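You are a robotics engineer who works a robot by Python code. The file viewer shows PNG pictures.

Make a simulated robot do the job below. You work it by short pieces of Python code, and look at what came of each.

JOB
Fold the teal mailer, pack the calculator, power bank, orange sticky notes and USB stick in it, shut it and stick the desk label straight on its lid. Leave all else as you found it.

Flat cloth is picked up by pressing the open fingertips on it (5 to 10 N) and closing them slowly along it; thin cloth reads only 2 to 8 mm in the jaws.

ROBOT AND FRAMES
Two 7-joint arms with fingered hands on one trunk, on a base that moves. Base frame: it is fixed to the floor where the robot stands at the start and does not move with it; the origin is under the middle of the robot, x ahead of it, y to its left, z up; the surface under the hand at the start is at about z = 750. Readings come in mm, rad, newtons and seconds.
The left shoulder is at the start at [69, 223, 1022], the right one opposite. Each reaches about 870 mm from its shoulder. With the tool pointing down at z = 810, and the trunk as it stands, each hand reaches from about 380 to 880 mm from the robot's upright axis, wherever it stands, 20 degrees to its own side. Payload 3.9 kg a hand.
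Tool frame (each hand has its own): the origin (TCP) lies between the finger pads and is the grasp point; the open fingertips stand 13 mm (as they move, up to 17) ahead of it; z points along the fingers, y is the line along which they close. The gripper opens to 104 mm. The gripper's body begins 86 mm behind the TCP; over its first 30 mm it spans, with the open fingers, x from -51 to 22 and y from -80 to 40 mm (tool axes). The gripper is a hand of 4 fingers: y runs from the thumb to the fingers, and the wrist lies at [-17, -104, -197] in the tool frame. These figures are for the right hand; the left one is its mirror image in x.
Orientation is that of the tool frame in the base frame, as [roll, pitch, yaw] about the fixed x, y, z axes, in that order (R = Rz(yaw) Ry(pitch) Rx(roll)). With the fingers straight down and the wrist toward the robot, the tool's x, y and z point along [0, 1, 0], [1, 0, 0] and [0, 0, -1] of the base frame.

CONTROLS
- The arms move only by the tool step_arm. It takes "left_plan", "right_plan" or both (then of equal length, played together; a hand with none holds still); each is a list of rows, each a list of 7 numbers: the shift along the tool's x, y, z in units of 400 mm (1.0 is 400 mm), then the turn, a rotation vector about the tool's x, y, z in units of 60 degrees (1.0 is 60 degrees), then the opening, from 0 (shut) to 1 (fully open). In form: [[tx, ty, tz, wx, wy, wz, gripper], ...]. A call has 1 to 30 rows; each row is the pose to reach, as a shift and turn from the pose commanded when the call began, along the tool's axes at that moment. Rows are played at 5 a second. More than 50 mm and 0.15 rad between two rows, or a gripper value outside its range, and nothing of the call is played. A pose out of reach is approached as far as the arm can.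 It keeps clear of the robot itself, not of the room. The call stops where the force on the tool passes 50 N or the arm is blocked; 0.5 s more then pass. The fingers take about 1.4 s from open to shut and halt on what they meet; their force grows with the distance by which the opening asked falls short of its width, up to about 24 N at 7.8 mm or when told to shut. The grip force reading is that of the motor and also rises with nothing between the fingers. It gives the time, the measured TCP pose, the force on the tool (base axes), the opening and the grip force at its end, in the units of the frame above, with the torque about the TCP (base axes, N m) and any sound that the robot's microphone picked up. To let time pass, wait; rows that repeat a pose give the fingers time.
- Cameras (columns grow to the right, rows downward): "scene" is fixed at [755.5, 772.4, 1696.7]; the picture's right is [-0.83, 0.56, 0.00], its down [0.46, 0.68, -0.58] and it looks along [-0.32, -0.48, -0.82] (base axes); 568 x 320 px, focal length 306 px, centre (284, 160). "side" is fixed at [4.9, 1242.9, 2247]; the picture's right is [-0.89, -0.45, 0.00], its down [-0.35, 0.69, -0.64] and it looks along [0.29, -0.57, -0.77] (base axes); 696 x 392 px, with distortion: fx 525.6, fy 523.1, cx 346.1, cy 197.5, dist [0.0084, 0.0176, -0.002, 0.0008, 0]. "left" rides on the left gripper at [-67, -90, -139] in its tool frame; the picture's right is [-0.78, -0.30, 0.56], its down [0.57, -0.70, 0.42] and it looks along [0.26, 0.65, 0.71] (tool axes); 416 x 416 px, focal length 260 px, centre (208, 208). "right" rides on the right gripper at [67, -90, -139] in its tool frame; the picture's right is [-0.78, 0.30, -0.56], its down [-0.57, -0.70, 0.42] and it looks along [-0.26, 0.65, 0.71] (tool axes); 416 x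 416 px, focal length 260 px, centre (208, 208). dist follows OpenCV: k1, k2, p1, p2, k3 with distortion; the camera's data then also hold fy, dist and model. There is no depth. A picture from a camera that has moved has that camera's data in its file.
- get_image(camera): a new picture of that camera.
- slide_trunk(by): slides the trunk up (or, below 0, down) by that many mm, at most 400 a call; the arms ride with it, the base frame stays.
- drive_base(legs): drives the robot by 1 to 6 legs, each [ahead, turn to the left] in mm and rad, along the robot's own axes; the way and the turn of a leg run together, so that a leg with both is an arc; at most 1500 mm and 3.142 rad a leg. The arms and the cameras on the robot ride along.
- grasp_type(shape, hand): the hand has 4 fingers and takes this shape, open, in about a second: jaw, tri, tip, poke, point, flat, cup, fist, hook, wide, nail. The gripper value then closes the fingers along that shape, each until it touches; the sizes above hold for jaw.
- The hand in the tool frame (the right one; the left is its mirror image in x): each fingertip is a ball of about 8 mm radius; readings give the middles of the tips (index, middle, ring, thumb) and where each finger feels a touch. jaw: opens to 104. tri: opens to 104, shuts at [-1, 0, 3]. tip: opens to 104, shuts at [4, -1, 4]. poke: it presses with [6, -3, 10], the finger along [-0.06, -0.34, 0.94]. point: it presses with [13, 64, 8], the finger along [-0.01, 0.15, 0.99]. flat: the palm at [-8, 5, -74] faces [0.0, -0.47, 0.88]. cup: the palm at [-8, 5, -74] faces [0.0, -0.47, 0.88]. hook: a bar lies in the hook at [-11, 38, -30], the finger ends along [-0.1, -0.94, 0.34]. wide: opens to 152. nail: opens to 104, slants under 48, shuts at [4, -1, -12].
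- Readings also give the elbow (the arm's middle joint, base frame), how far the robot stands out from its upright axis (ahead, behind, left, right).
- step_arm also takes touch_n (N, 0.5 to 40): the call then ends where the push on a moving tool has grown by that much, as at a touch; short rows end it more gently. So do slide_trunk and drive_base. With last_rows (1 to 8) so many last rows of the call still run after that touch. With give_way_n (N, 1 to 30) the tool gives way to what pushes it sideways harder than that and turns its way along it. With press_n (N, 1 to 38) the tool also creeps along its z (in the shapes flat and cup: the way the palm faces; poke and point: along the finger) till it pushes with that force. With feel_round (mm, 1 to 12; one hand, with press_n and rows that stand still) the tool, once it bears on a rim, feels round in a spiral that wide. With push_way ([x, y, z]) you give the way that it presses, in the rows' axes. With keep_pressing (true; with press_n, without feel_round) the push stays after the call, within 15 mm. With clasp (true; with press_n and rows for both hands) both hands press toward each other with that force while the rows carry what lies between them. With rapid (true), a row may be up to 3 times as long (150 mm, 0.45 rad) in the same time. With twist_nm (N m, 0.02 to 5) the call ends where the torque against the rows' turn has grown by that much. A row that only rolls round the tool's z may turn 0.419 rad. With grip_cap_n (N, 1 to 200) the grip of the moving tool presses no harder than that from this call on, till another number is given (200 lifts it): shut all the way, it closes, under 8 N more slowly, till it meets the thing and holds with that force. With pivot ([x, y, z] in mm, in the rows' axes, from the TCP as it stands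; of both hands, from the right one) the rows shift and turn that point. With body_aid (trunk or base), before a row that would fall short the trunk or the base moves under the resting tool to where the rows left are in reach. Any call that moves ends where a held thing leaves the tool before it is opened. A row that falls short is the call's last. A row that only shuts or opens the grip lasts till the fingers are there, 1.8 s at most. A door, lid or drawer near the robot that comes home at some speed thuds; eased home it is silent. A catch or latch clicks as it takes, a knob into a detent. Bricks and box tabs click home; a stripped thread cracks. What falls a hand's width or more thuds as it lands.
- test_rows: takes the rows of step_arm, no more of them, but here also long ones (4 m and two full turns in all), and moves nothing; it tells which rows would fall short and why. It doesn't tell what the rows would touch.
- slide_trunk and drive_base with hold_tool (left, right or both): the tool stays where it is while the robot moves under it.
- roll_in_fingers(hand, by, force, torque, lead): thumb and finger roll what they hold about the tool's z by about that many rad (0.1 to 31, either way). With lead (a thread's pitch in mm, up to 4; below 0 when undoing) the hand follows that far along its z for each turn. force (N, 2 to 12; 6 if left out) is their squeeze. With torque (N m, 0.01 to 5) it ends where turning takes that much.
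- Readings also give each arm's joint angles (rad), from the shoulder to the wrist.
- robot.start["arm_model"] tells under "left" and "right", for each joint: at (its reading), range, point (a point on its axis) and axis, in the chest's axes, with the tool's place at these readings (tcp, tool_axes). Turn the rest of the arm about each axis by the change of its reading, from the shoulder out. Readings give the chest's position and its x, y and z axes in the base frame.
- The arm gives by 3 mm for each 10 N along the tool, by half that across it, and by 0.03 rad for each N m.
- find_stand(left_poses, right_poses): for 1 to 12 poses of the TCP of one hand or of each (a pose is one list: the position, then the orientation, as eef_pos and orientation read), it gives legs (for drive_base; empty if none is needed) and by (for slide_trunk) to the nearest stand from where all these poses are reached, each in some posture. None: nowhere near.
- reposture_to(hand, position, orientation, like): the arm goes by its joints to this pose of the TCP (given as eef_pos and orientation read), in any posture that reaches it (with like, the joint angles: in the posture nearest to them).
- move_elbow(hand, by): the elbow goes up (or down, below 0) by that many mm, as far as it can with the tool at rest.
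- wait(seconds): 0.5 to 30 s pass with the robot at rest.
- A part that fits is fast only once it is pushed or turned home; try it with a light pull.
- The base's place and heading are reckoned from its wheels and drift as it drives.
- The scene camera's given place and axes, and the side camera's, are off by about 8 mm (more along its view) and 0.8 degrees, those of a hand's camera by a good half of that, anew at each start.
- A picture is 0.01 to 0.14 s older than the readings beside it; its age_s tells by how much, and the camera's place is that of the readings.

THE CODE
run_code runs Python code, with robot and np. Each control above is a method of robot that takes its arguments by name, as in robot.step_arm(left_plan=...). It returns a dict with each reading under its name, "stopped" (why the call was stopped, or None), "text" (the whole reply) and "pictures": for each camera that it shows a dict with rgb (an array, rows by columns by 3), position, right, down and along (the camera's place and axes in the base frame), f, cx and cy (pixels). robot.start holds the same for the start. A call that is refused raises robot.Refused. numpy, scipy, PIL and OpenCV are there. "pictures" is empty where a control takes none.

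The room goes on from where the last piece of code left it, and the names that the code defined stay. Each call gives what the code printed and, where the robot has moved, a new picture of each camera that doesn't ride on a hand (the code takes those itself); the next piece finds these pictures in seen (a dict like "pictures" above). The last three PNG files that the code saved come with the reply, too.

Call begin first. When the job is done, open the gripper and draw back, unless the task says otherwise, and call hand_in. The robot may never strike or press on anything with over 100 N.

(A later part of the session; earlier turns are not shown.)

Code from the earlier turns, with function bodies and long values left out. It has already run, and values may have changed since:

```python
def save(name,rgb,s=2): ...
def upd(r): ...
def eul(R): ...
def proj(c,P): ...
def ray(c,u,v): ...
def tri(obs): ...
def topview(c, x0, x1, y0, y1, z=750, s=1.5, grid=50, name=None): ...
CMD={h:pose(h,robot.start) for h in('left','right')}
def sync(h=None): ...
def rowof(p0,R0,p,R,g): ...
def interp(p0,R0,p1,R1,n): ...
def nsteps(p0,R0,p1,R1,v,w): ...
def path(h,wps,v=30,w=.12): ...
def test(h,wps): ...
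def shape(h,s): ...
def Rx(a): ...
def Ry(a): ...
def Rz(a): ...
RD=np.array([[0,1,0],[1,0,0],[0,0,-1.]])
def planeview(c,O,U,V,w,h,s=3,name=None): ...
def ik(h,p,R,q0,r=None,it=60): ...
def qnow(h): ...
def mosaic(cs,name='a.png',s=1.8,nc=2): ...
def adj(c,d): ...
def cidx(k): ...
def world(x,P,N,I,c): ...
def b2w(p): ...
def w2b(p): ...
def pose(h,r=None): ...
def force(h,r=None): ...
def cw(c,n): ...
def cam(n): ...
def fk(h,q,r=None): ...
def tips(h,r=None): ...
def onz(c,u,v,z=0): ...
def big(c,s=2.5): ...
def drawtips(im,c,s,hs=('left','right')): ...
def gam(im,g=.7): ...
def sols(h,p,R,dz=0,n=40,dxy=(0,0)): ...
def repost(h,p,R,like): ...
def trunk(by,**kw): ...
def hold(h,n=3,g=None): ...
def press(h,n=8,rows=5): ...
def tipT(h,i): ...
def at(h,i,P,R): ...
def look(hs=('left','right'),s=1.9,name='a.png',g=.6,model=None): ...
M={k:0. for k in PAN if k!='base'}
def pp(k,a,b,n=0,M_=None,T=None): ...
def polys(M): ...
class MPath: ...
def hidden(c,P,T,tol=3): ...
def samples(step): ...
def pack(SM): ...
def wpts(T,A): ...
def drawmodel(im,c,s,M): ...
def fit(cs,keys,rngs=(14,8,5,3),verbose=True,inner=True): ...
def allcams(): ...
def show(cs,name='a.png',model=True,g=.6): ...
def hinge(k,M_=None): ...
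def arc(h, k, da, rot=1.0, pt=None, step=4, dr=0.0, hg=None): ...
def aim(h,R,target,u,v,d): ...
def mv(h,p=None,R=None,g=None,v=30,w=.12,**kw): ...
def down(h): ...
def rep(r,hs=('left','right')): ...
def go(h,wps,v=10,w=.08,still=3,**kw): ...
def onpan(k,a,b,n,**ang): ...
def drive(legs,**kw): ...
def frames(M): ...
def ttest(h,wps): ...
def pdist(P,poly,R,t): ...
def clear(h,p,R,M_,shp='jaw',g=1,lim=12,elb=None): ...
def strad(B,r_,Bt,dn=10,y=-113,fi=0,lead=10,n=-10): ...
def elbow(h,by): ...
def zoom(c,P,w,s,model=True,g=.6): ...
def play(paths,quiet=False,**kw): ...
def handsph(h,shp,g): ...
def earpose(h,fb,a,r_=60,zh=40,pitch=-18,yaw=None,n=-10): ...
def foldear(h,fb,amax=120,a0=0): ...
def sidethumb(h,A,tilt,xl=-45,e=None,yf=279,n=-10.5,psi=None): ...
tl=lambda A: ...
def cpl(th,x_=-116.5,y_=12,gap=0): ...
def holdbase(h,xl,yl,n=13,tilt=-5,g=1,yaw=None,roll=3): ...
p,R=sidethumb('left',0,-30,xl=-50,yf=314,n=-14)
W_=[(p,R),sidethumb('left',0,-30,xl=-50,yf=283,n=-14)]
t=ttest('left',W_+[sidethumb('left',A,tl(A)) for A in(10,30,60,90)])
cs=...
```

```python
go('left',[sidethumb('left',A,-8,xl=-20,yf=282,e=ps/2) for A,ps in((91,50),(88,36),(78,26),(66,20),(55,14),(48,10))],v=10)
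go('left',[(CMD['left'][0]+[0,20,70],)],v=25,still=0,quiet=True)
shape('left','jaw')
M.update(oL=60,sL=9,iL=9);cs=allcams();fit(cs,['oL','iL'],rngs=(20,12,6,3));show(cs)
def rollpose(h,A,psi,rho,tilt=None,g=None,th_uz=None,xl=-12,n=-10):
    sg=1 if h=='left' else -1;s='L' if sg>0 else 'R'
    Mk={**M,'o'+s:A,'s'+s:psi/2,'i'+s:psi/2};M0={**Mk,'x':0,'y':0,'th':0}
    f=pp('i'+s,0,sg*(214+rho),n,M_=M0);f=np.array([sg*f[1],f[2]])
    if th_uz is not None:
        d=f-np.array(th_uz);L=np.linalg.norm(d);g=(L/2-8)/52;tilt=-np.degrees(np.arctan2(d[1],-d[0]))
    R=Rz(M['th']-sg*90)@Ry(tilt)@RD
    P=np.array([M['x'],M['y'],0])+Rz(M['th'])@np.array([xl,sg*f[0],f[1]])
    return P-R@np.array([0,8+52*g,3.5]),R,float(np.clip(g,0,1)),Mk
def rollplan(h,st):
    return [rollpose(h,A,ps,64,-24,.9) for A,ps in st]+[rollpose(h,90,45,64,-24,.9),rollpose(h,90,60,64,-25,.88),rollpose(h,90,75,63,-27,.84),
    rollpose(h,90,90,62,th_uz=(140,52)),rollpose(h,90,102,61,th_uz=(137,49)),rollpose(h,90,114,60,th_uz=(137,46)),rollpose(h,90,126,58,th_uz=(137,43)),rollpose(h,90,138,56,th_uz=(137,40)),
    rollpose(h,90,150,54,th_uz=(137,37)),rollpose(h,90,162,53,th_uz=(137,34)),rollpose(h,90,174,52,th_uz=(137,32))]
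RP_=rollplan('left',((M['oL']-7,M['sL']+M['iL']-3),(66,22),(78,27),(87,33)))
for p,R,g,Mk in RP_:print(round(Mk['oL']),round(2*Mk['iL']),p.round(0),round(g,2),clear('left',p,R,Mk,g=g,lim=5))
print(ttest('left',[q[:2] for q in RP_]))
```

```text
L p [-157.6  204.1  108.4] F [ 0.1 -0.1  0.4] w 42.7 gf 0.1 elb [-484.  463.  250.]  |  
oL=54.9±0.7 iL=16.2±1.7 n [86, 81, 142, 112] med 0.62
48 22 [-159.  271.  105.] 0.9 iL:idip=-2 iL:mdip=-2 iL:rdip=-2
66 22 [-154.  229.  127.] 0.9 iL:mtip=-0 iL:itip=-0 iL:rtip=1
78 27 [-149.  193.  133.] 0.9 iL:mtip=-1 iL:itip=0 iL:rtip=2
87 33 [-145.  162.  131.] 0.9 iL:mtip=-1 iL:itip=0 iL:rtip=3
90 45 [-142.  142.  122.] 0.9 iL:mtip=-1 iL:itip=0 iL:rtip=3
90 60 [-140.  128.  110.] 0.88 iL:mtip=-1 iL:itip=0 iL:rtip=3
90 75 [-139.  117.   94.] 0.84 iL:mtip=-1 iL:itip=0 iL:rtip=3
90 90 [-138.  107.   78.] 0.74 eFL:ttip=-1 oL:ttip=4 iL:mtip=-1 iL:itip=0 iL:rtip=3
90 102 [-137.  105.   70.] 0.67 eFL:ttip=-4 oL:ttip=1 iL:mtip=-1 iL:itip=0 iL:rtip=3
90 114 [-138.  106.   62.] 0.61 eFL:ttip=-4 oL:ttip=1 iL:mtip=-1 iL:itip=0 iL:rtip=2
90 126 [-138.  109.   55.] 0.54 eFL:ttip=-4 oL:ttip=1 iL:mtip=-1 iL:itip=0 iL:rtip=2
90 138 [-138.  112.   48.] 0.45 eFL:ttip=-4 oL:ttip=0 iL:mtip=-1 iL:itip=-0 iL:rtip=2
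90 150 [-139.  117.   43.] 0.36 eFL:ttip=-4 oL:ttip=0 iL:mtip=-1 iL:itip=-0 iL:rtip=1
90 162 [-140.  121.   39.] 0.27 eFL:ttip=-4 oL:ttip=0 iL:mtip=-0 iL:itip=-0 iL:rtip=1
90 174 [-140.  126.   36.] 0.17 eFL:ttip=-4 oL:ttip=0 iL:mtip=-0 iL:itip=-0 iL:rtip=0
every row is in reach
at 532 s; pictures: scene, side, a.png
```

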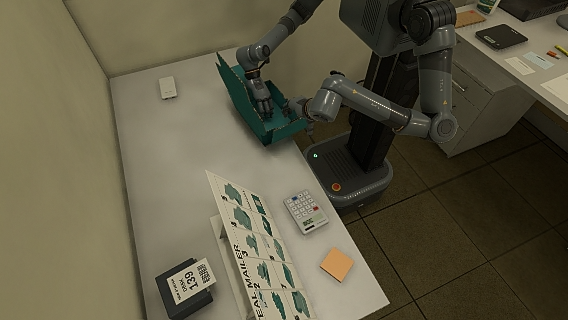

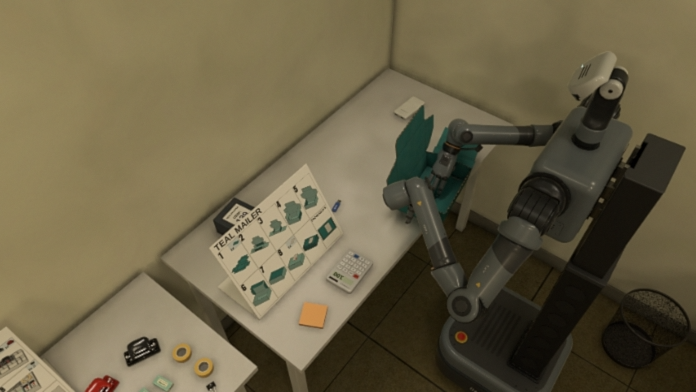

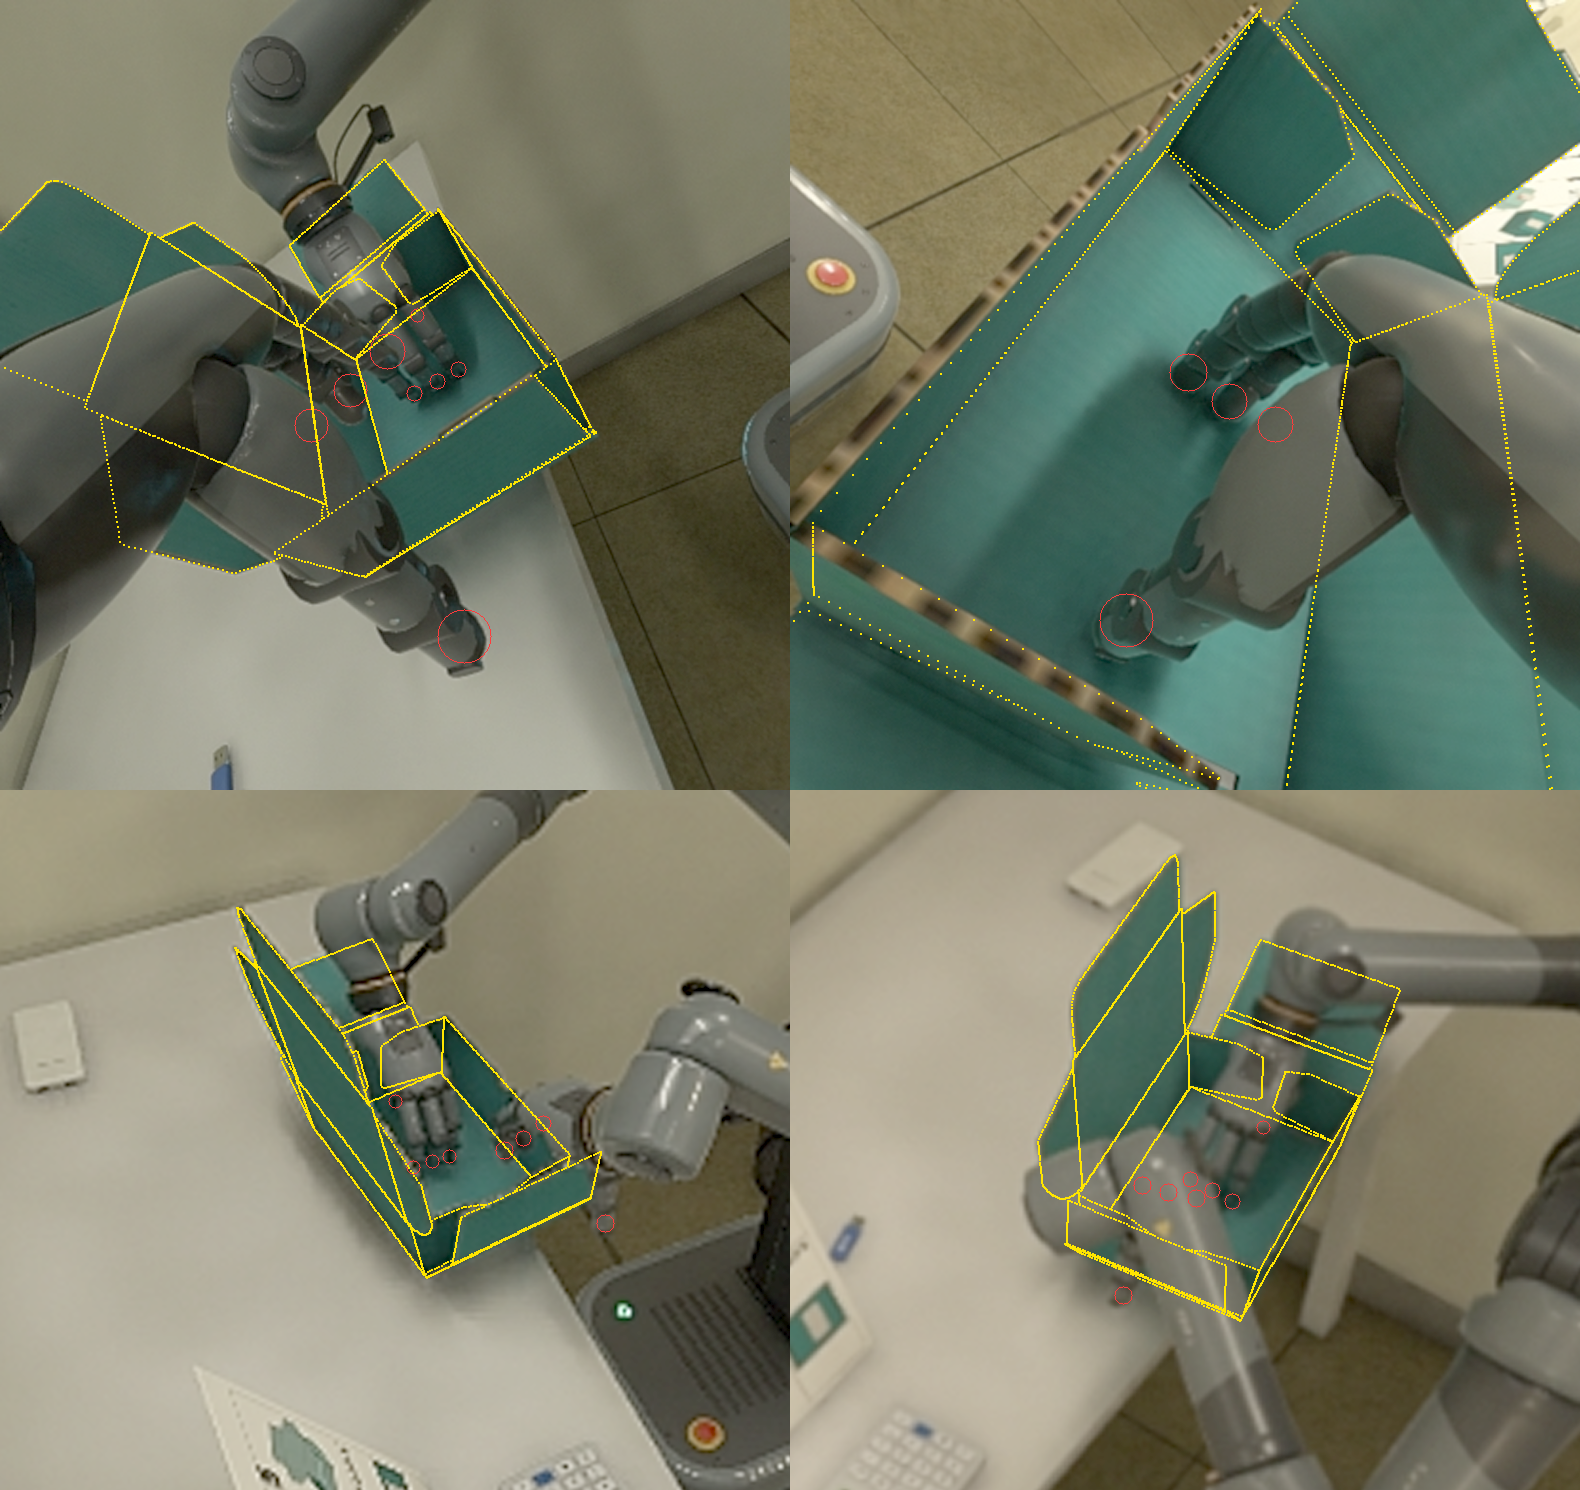

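```python
def rollplan(h,st):
    return [rollpose(h,A,ps,64,t,.83) for A,ps,t in st]+[rollpose(h,90,45,64,-24,.83),rollpose(h,90,60,64,-25,.83),rollpose(h,90,75,63,-27,.83),
    rollpose(h,90,90,62,th_uz=(140,52)),rollpose(h,90,102,61,th_uz=(137,49)),rollpose(h,90,114,60,th_uz=(137,46)),rollpose(h,90,126,58,th_uz=(137,43)),rollpose(h,90,138,56,th_uz=(137,40)),
    rollpose(h,90,150,54,th_uz=(137,37)),rollpose(h,90,162,53,th_uz=(137,34)),rollpose(h,90,174,52,th_uz=(137,32))]
RP_=rollplan('left',((48,22,-30),(58,24,-26),(68,26,-24),(78,29,-24),(87,33,-24)))
p,R,g,_=RP_[0];out=Rz(M['th'])@np.array([0,1.,0])
go('left',[(CMD['left'][0]+out*40+[0,0,15],None,g),(p+out*30+[0,0,70],R),(p+out*12,R)],v=20,still=0)
go('left',[q[:3] for q in RP_[:8]],v=10)
r=play({'left':[q[:3] for q in RP_[8:11]]+[RP_[10][:3]]*3})
M.update(oL=90,sL=57,iL=57);cs=allcams();fit(cs,['oL','iL'],rngs=(12,6,3));show(cs)
```

```text
L p [-159.9  279.4   99.8] F [-0.1 -0.3 -0.8] w 88.2 gf 0.0 elb [-518.  446.  242.]  |  
L p [-137.7  117.5   92.2] F [-0.1  1.1  1.5] w 88.2 gf 0.0 elb [-484.  399.  214.] T{'m': [11, 53, 13]} |  
L p [-135.9  108.3   59.7] F [-0.  -0.1  1.6] w 62.3 gf 4.8 elb [-467.  393.  218.] T{'i': [-9, 36, 9], 'm': [10, 37, 10], 't': [0, -30, 5]} |  
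oL=91.1±0.7 iL=57.1±0.8 n [116, 42, 130, 94] med 0.89
at 542 s; pictures: scene, side, a.png
```

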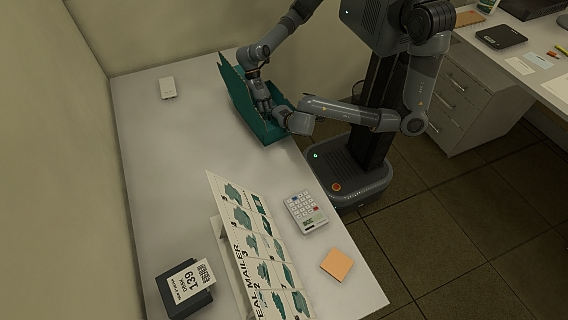

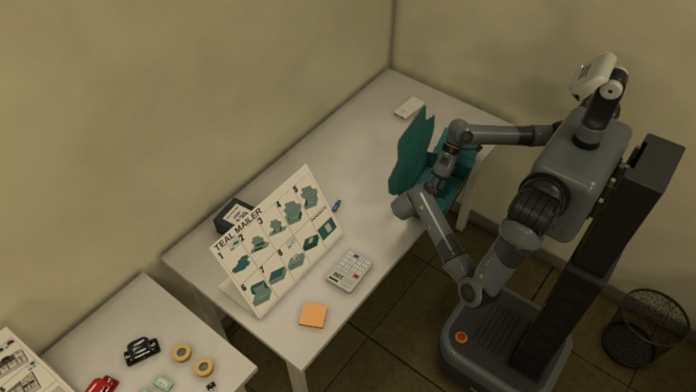

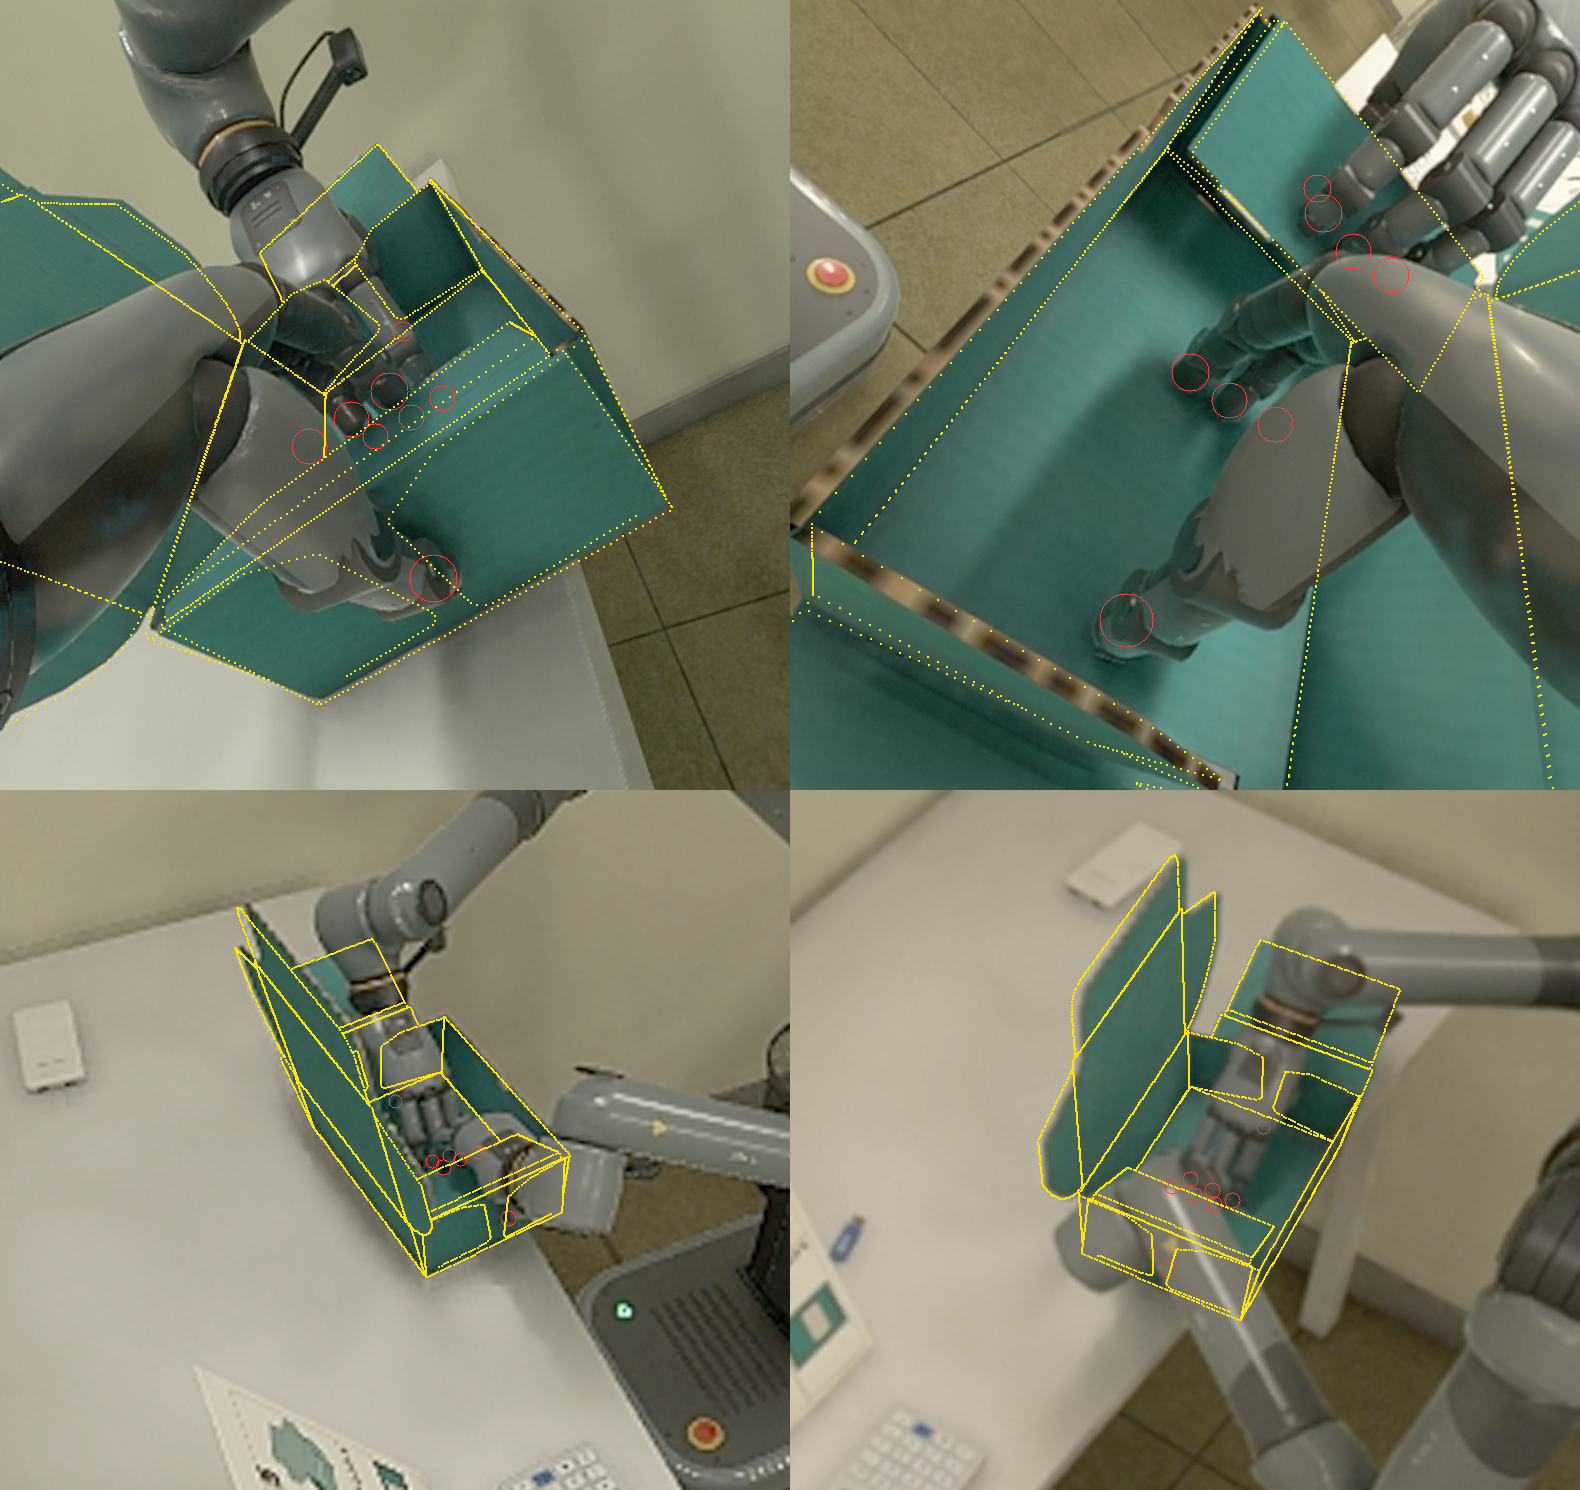

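```python
r=play({'left':[q[:3] for q in RP_[11:14]]+[RP_[13][:3]]*2})
r=play({'left':[q[:3] for q in RP_[14:]]+[RP_[-1][:3]]*2})
Rv=Rz(M['th']-90)@RD;pv=pp('base',-12,122.5,30)
r=play({'left':[(pv+(CMD['left'][0]-pv)*.5,Rv,.08),(pv,Rv,0)]+[(pv,Rv,0)]*4},grip_cap_n=18)
print([k for k in r if k not in robot.start]);print(r['text'][-300:])
M.update(oL=90,sL=90,iL=90,eBL=90,eFL=90);cs=allcams();fit(cs,['F','B','lid'],rngs=(12,6,3));show(cs)
```

```text
L p [-136.7  114.9   41.9] F [ 0.1 -0.1  2.3] w 42.0 gf 5.7 elb [-455.  395.  218.] T{'i': [-9, 24, 7], 'm': [11, 24, 8], 't': [-2, -19, 3]} | STOP stopped in row 5 (left hand): the held thing left the tool; the commanded pose is now the  
L p [-140.9  128.7   35.2] F [ 0.7 -1.3  0.1] w 22.0 gf 17.7 elb [-450.  399.  220.] T{'i': [-8, 12, 4], 'm': [10, 12, 4], 't': [-1, -4, 1]} |  
L p [-141.   128.7   34.7] F [-0.9  1.1  6.2] w 18.8 gf 17.5 elb [-447.  399.  222.] T{'i': [-9, 11, 4], 'm': [11, 11, 4], 'r': [31, 11, 0], 't': [0, -4, 1]} |  
['left_mean force', 'left_touch', 'right_mean force', 'right_still pressing with', 'right_touch', "left joints allow a turn about the tool's z of", 'short']
about the tool's z of: [3.316, -1.396]
trunk travel left (down, up): [-688.0, 252.0]
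robot x, y, heading: [-134.3, 126.7, -0.16]
stands out: [509.0, 239.0, 404.0, 449.0]
chest position: [-135.4, 129.6, 1236.4]
chest axes: [[0.9879, -0.1548, 0.0017], [0.1548, 0.9879, -0.0001], [-0.0017, 0.0004, 1.0]]
F=86.9±0.2 B=84.2±0.3 lid=0.7±0.4 n [72, 35, 159, 136] med 0.63
at 546 s; pictures: scene, side, a.png
```

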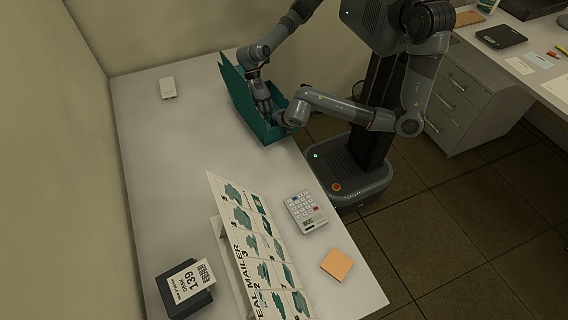

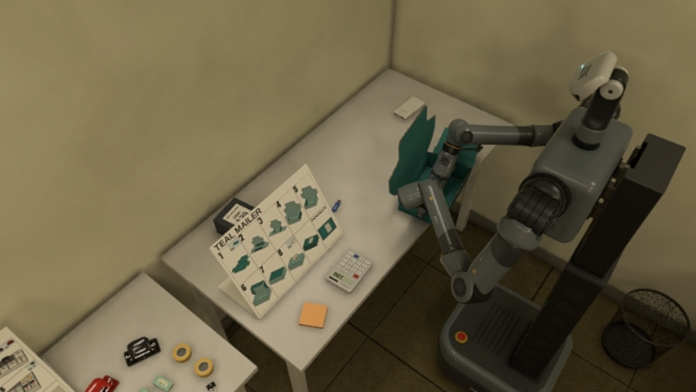

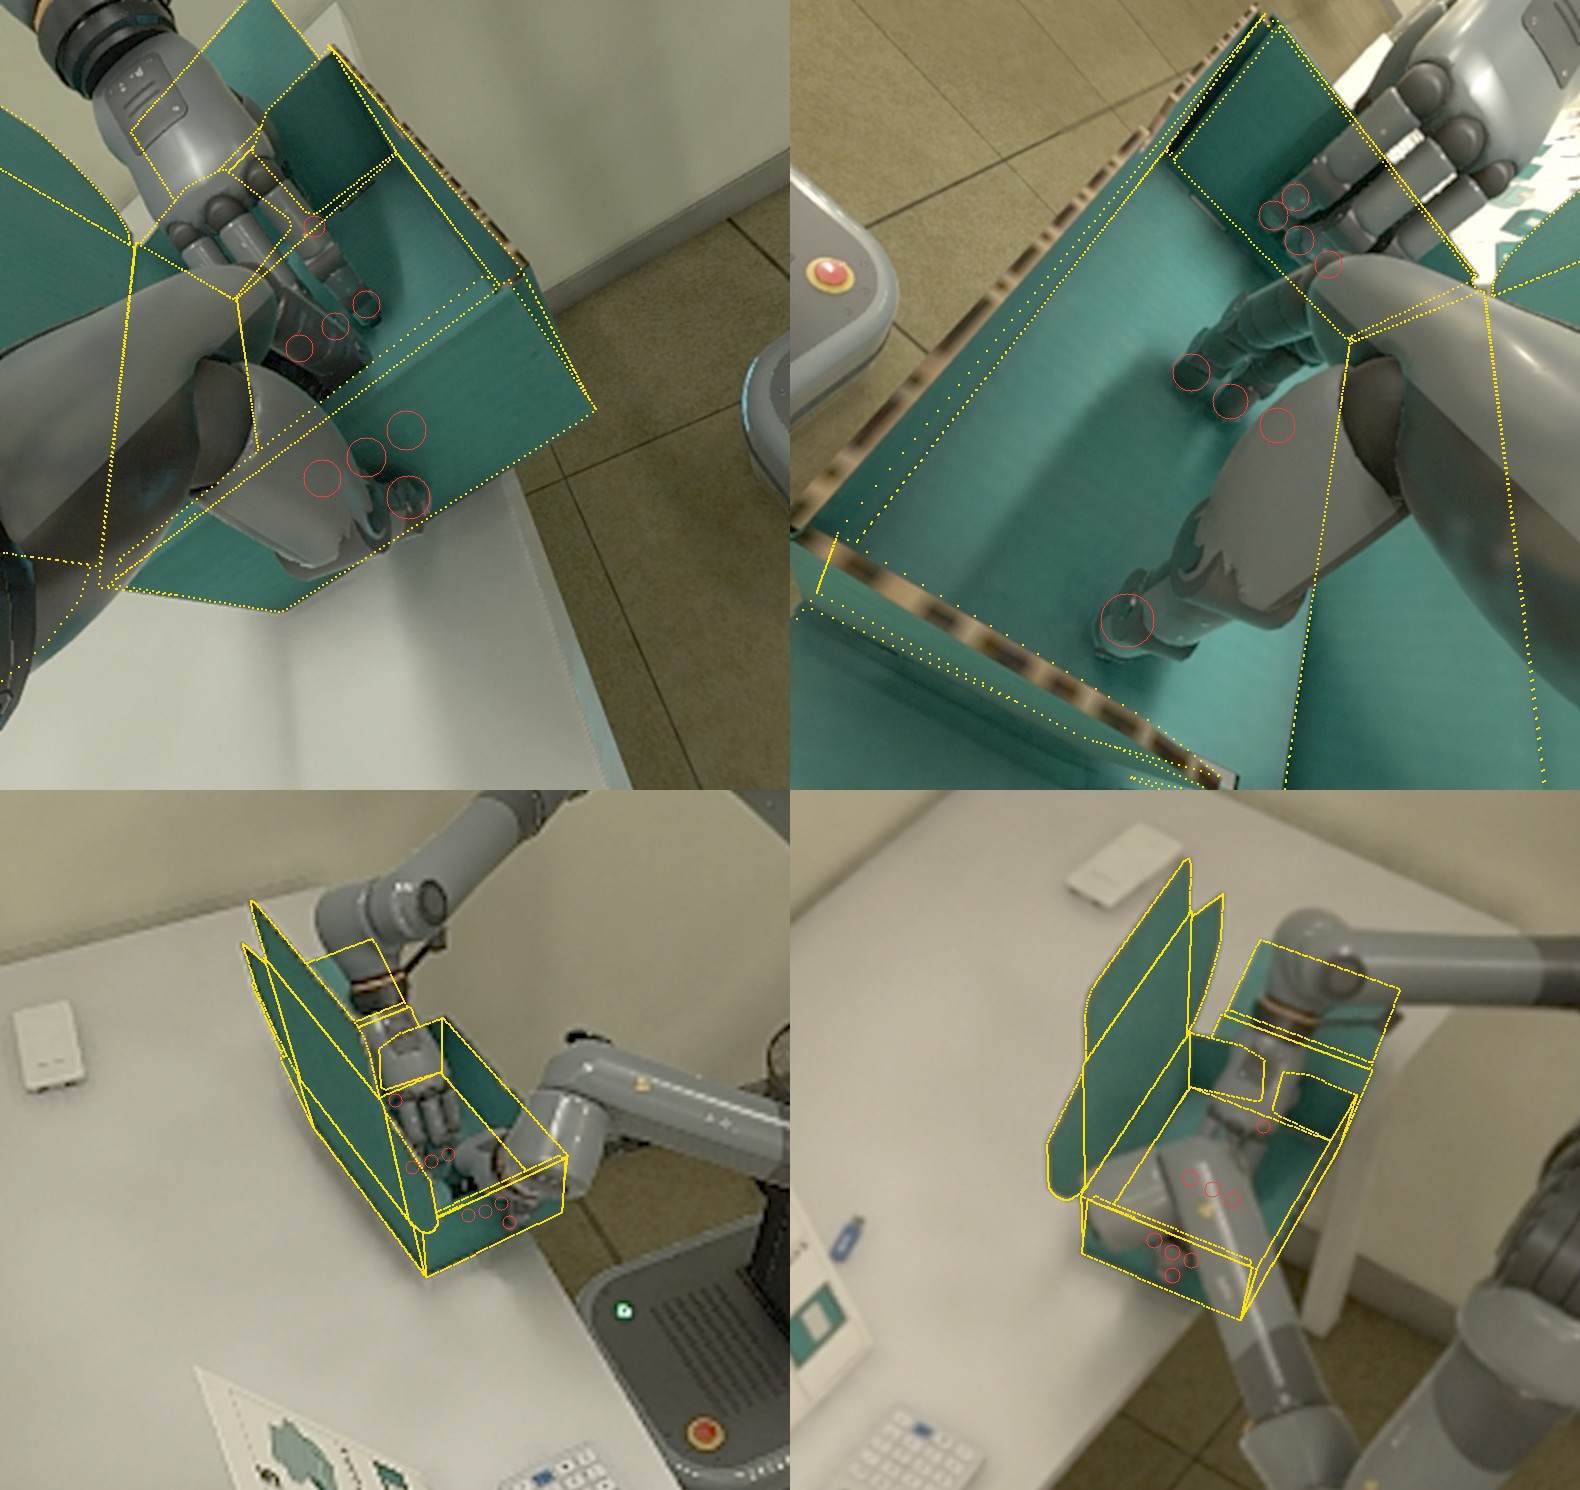

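```python
import inspect
print(M)
cs=allcams(); show(cs)
print(pose('left'),force('left'),tips('left'))
```

```text
{'F': 86.86863540131417, 'B': 84.24762163461502, 'lid': 0.7292156885234657, 'tuck': 0.0, 'eFL': 90, 'eBL': 90, 'oL': 90, 'sL': 90, 'iL': 90, 'dL': 0.0, 'eFR': 86.55496334019666, 'eBR': 83.4533316370759, 'oR': 37.73977115716024, 'sR': 0, 'iR': 0.6763254828440993, 'dR': 1.7415616737813981, 'x': -112.74738912840617, 'y': 8.448373567540617, 'th': 7.431535656613322, 'pb': 0}
(array([-141.03,  128.68,   34.7 ]), array([[ 0.99,  0.13,  0.01],
       [ 0.13, -0.99, -0.01],
       [ 0.01,  0.01, -1.  ]])) [0.04 0.92 6.2 ] [[-146.99  110.72   31.35]
 [-127.47  113.32   32.19]
 [-107.53  114.89   35.84]
 [-142.8   138.94   34.23]]
at 546 s; pictures: a.png
```

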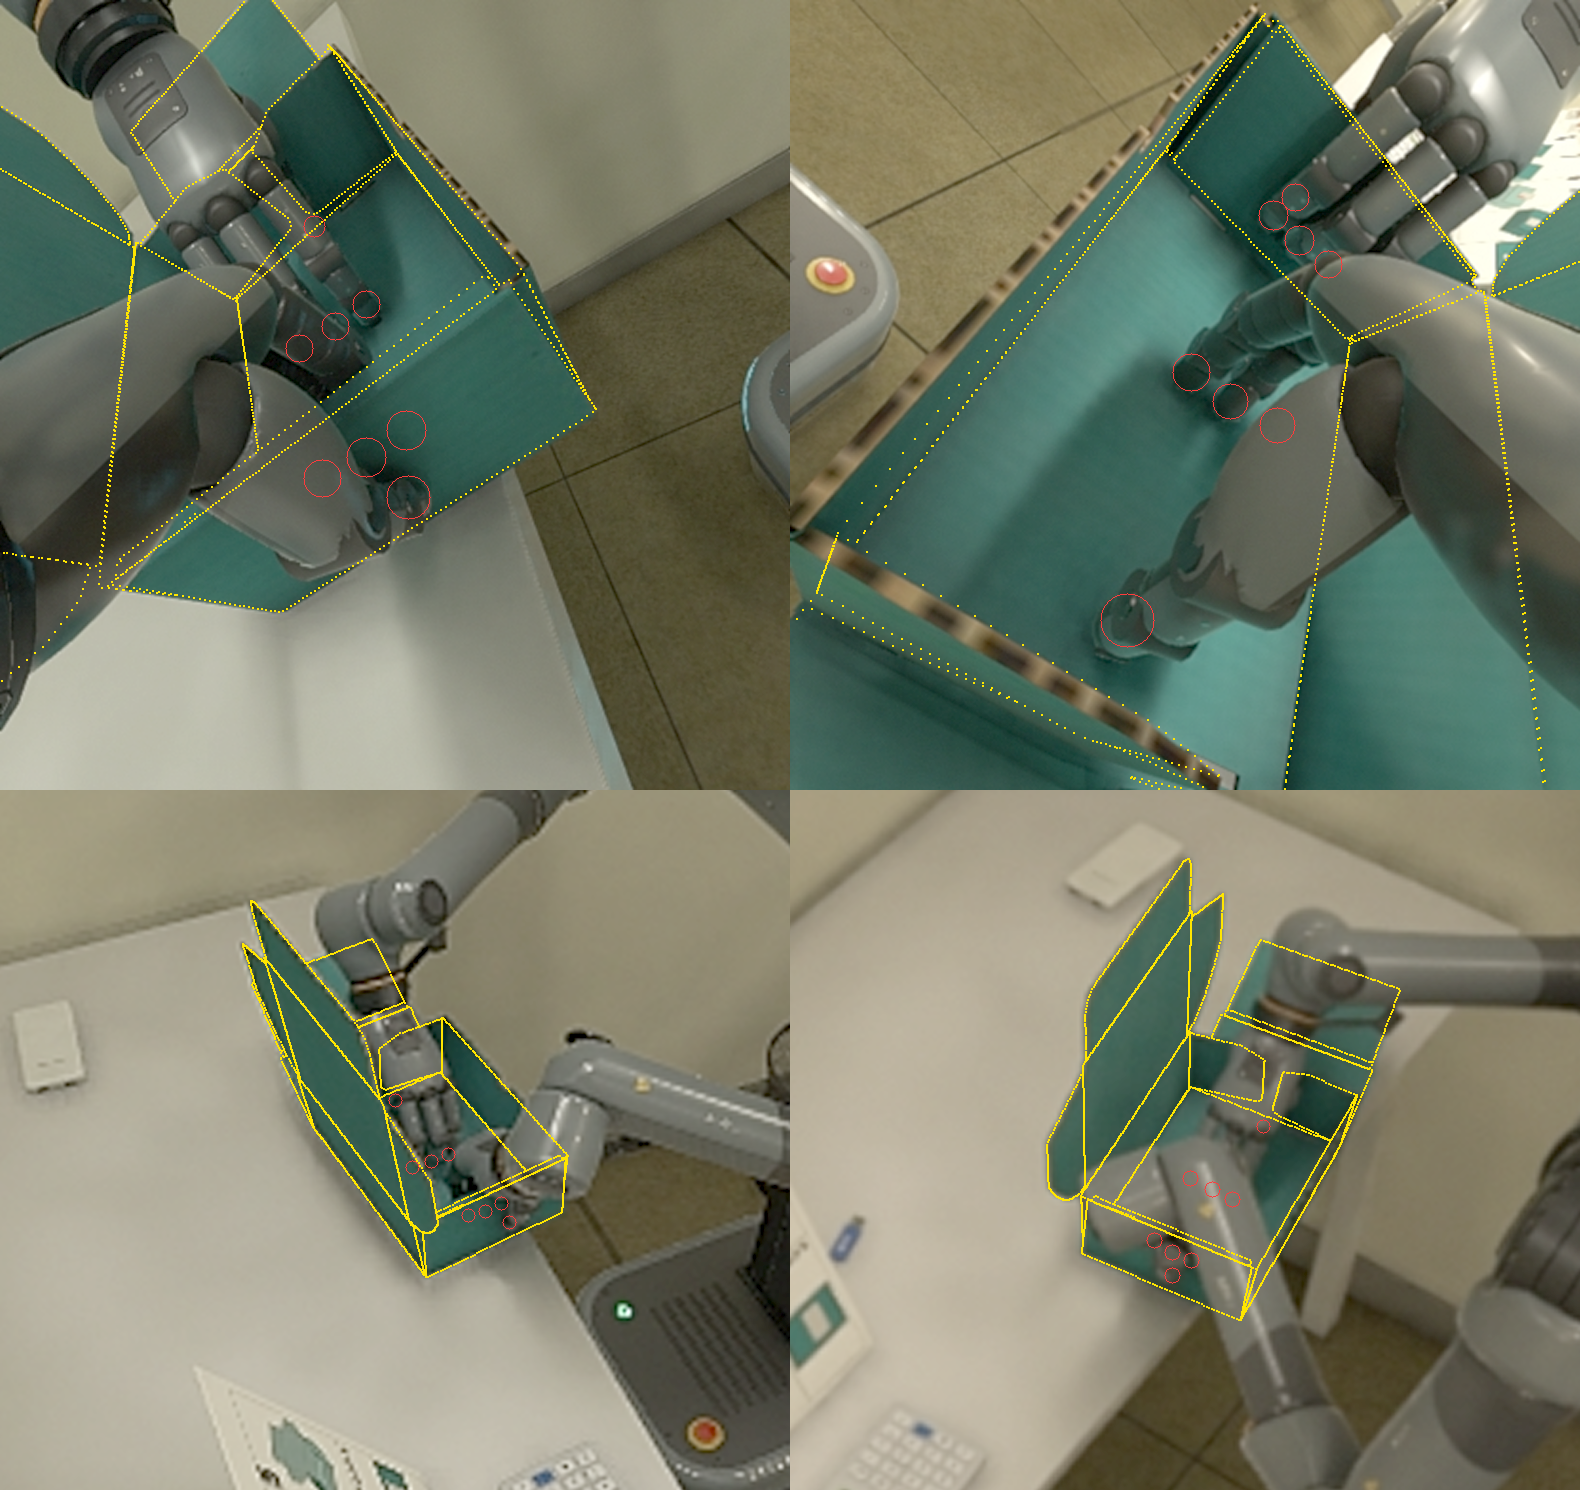

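```python
c=cs[1]
im=gam(big(c,7),.5)
save('b.png',im[200:1500,1200:2700],1)
r=robot.wait(seconds=0.5); print(r['text'])
```

```text
t: 546.9
left_eef_pos: [299.2, 115.2, 784.7]
left_orientation: [3.135, -0.007, -0.04]
left_wrist_force: [-0.6, 0.5, 6.2]
left_mean force: [-0.59, 1.1, 6.33]
left_ft_torque: [-0.04, 0.03, 0.03]
left_grip_width: 18.8
left_gripper_force: 18.2
left_shape: jaw
left_fingertips: [[-8.3, 17.0, 3.4], [11.4, 17.0, 2.7], [31.4, 18.1, -0.8], [-0.4, -10.4, 0.4]]
left_touch: [[-8.2, 11.1, 4.3], [10.9, 10.6, 4.7], [30.7, 11.3, -0.1], [0.3, -3.9, 1.1]]
left_joint angles: [0.101, 0.438, -0.571, 1.936, 0.876, -1.279, -0.782]
left_elbow: [43.9, 434.2, 972.3]
right_eef_pos: [294.9, -55.7, 767.3]
right_orientation: [-3.114, 0.085, 3.09]
right_wrist_force: [-0.1, -1.1, 12.5]
right_mean force: [0.3, -0.92, 12.8]
right_still pressing with: 13
right_ft_torque: [0.65, 0.17, -0.01]
right_grip_width: 84.2
right_gripper_force: 0.0
right_shape: jaw
right_fingertips: [[10.8, 48.8, 3.9], [-10.7, 48.9, 3.9], [-34.4, 50.8, 0.3], [-0.4, -49.9, 2.9]]
right_touch: [[16.7, 54.3, 10.6], -, -, -]
right_joint angles: [0.182, 0.599, -0.56, 1.84, 1.101, -1.257, -1.101]
right_elbow: [-43.5, -257.8, 996.5]
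trunk travel left (down, up): [-688.0, 252.0]
robot x, y, heading: [-134.3, 126.7, -0.16]
stands out: [509.0, 239.0, 404.0, 449.0]
chest position: [-135.4, 129.7, 1236.4]
chest axes: [[0.988, -0.1547, 0.0017], [0.1547, 0.988, -0.0002], [-0.0016, 0.0005, 1.0]]
at 547 s; pictures: scene, side, b.png
```

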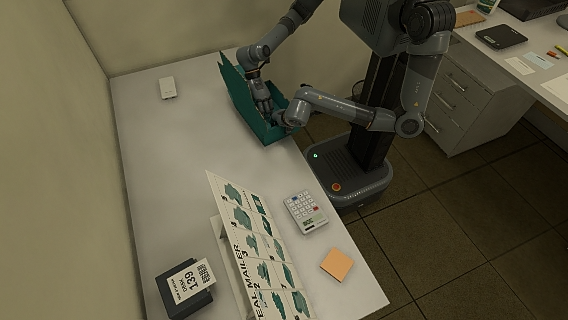

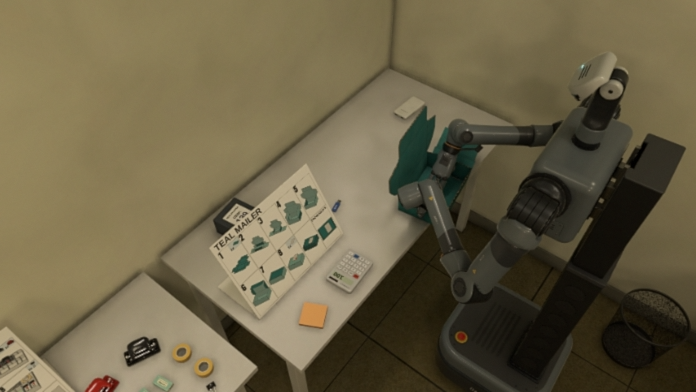

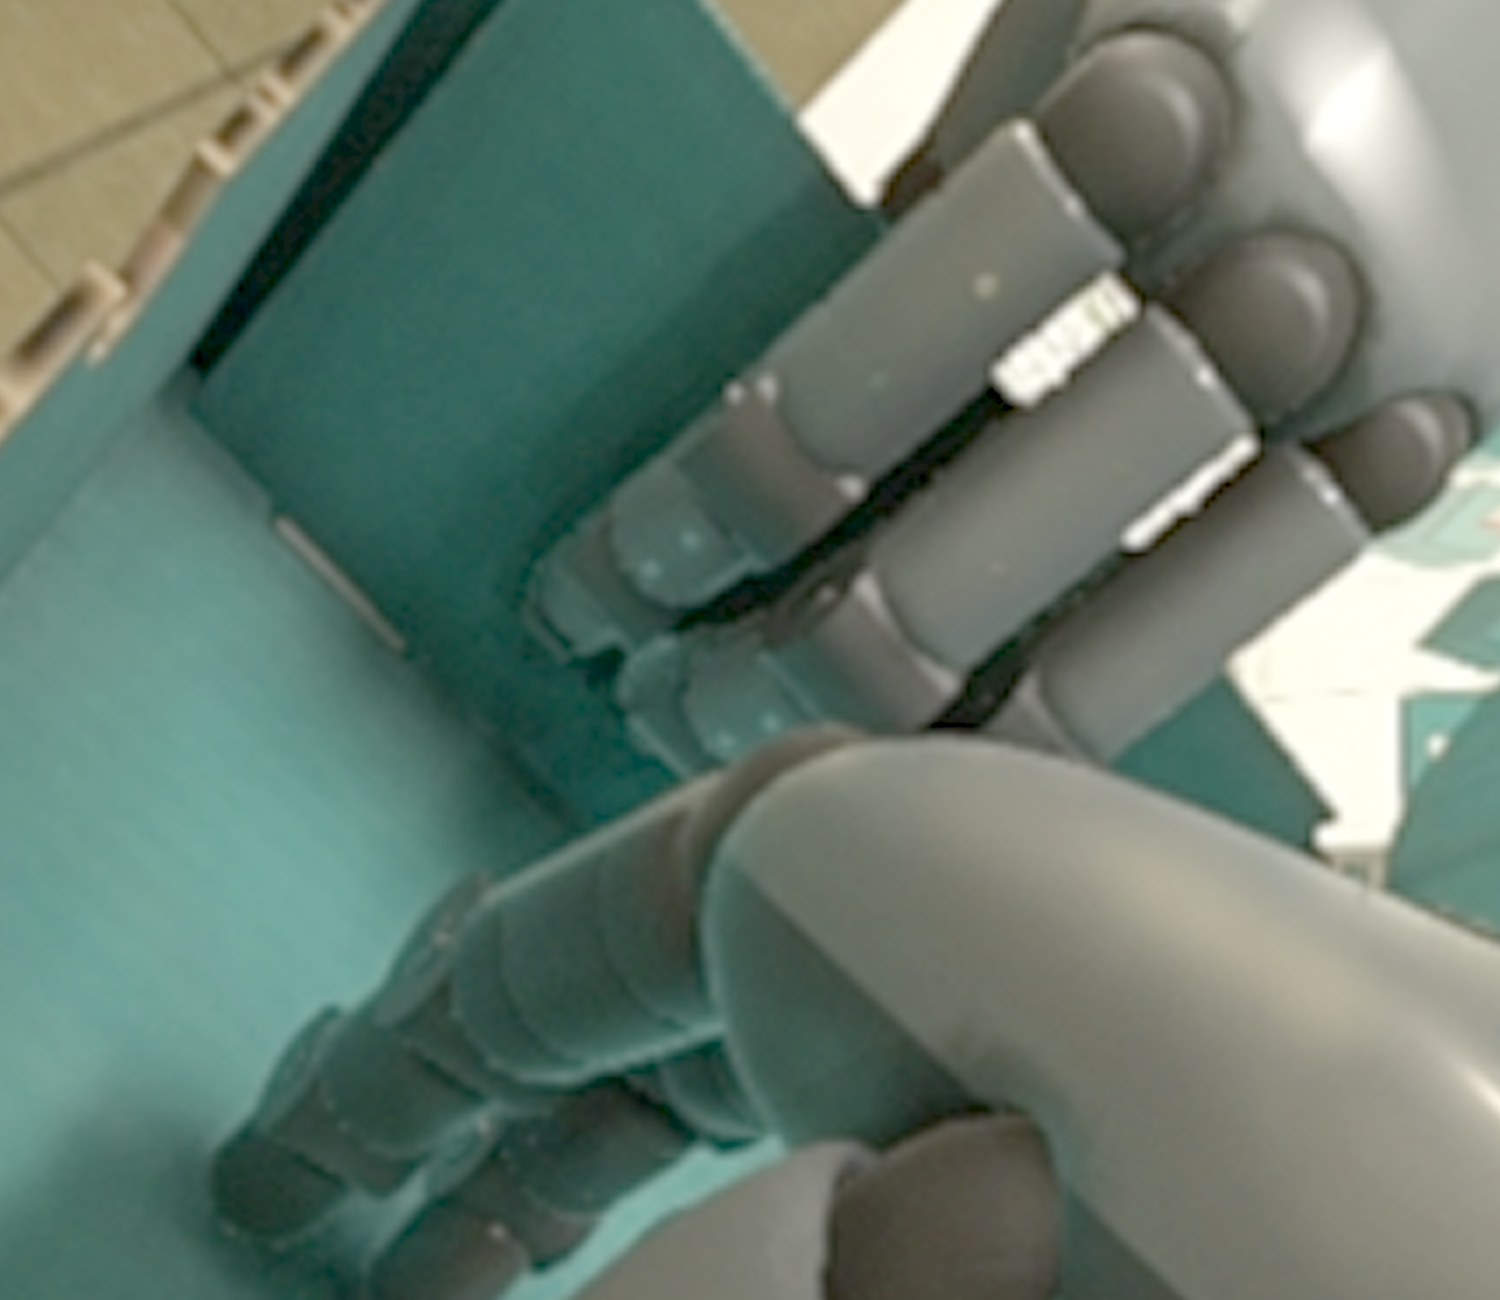

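```python
r=play({'left':hold('left',4,g=0)},grip_cap_n=200); print(r['text'][:700])
for g in (.2,.26,.32):
    r=play({'left':hold('left',3,g=g)},quiet=True); print(g,r['stopped'],r['left_grip_width'],r['left_touch'],r['left_fingertips'],[ (k,r[k]) for k in r if 'sound' in k or 'heard' in k])
c=cam('right'); im=gam(big(c,7),.5)
save('b.png',im[200:1500,1200:2700],1)
```

```text
L p [-140.9  128.7   34.7] F [-0.9  0.9  6.3] w 17.5 gf 24.4 elb [-447.  399.  222.] T{'i': [-8, 11, 4], 'm': [11, 11, 4], 'r': [31, 10, 0], 't': [0, -4, 1]} |  
t: 548.2
left_eef_pos: [299.2, 115.1, 784.7]
left_orientation: [3.136, -0.005, -0.041]
left_wrist_force: [-0.4, 1.5, 5.7]
left_mean force: [-0.77, 1.07, 6.28]
left_ft_torque: [-0.04, 0.01, -0.05]
left_grip_width: 17.5
left_gripper_force: 24.4
left_shape: jaw
left_fingertips: [[-8.3, 17.0, 3.4], [10.7, 16.8, 2.9], [31.2, 15.8, -0.2], [-0.4, -10.4, 0.4]]
left_touch: [[-7.6, 11.0, 3.8], [11.4, 10.7, 3.9], [30.6, 9.5, -0.4], [0.0, -4.0, 1.3]]
left_joint angles: [0.103, 0.438, -0.571, 1.936, 0.876, -1.279, -0.784]
left_elbow: [43.9, 434.2, 972.3]
right_eef_pos: [294.9, -55.7, 767.2]
right_orientation: [-3.114, 0.085, 3.09]
right_wrist_force: [0.7, -0.9, 12.1]
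right_mean force: [0.39, -0.85, 12.76
!! left off by [-0.  -0.2  5.1]
0.2 None 23.1 [[-7.9, 12.1, 3.9], [11.5, 12.3, 3.7], None, [0.8, -5.7, 0.6]] [[-8.2, 18.0, 3.1], [10.7, 19.1, 3.1], [30.7, 17.8, 0.5], [-0.3, -12.7, 0.0]] []
!! left off by [ 0.  -0.1  5.3]
0.26 None 26.2 [[-9.8, 13.1, 5.2], [11.3, 14.0, 4.7], None, None] [[-9.4, 20.2, 4.0], [11.4, 20.7, 3.4], [30.5, 19.4, 0.2], [-2.3, -15.1, 0.6]] []
!! left off by [-0.1 -0.1  5.2]
0.32 None 32.4 [[-8.9, 17.1, 4.8], [10.2, 16.8, 5.2], None, None] [[-8.6, 23.9, 4.1], [11.9, 23.8, 3.3], [32.1, 23.0, 0.0], [0.1, -17.5, 1.2]] []
at 553 s; pictures: scene, side, b.png
```

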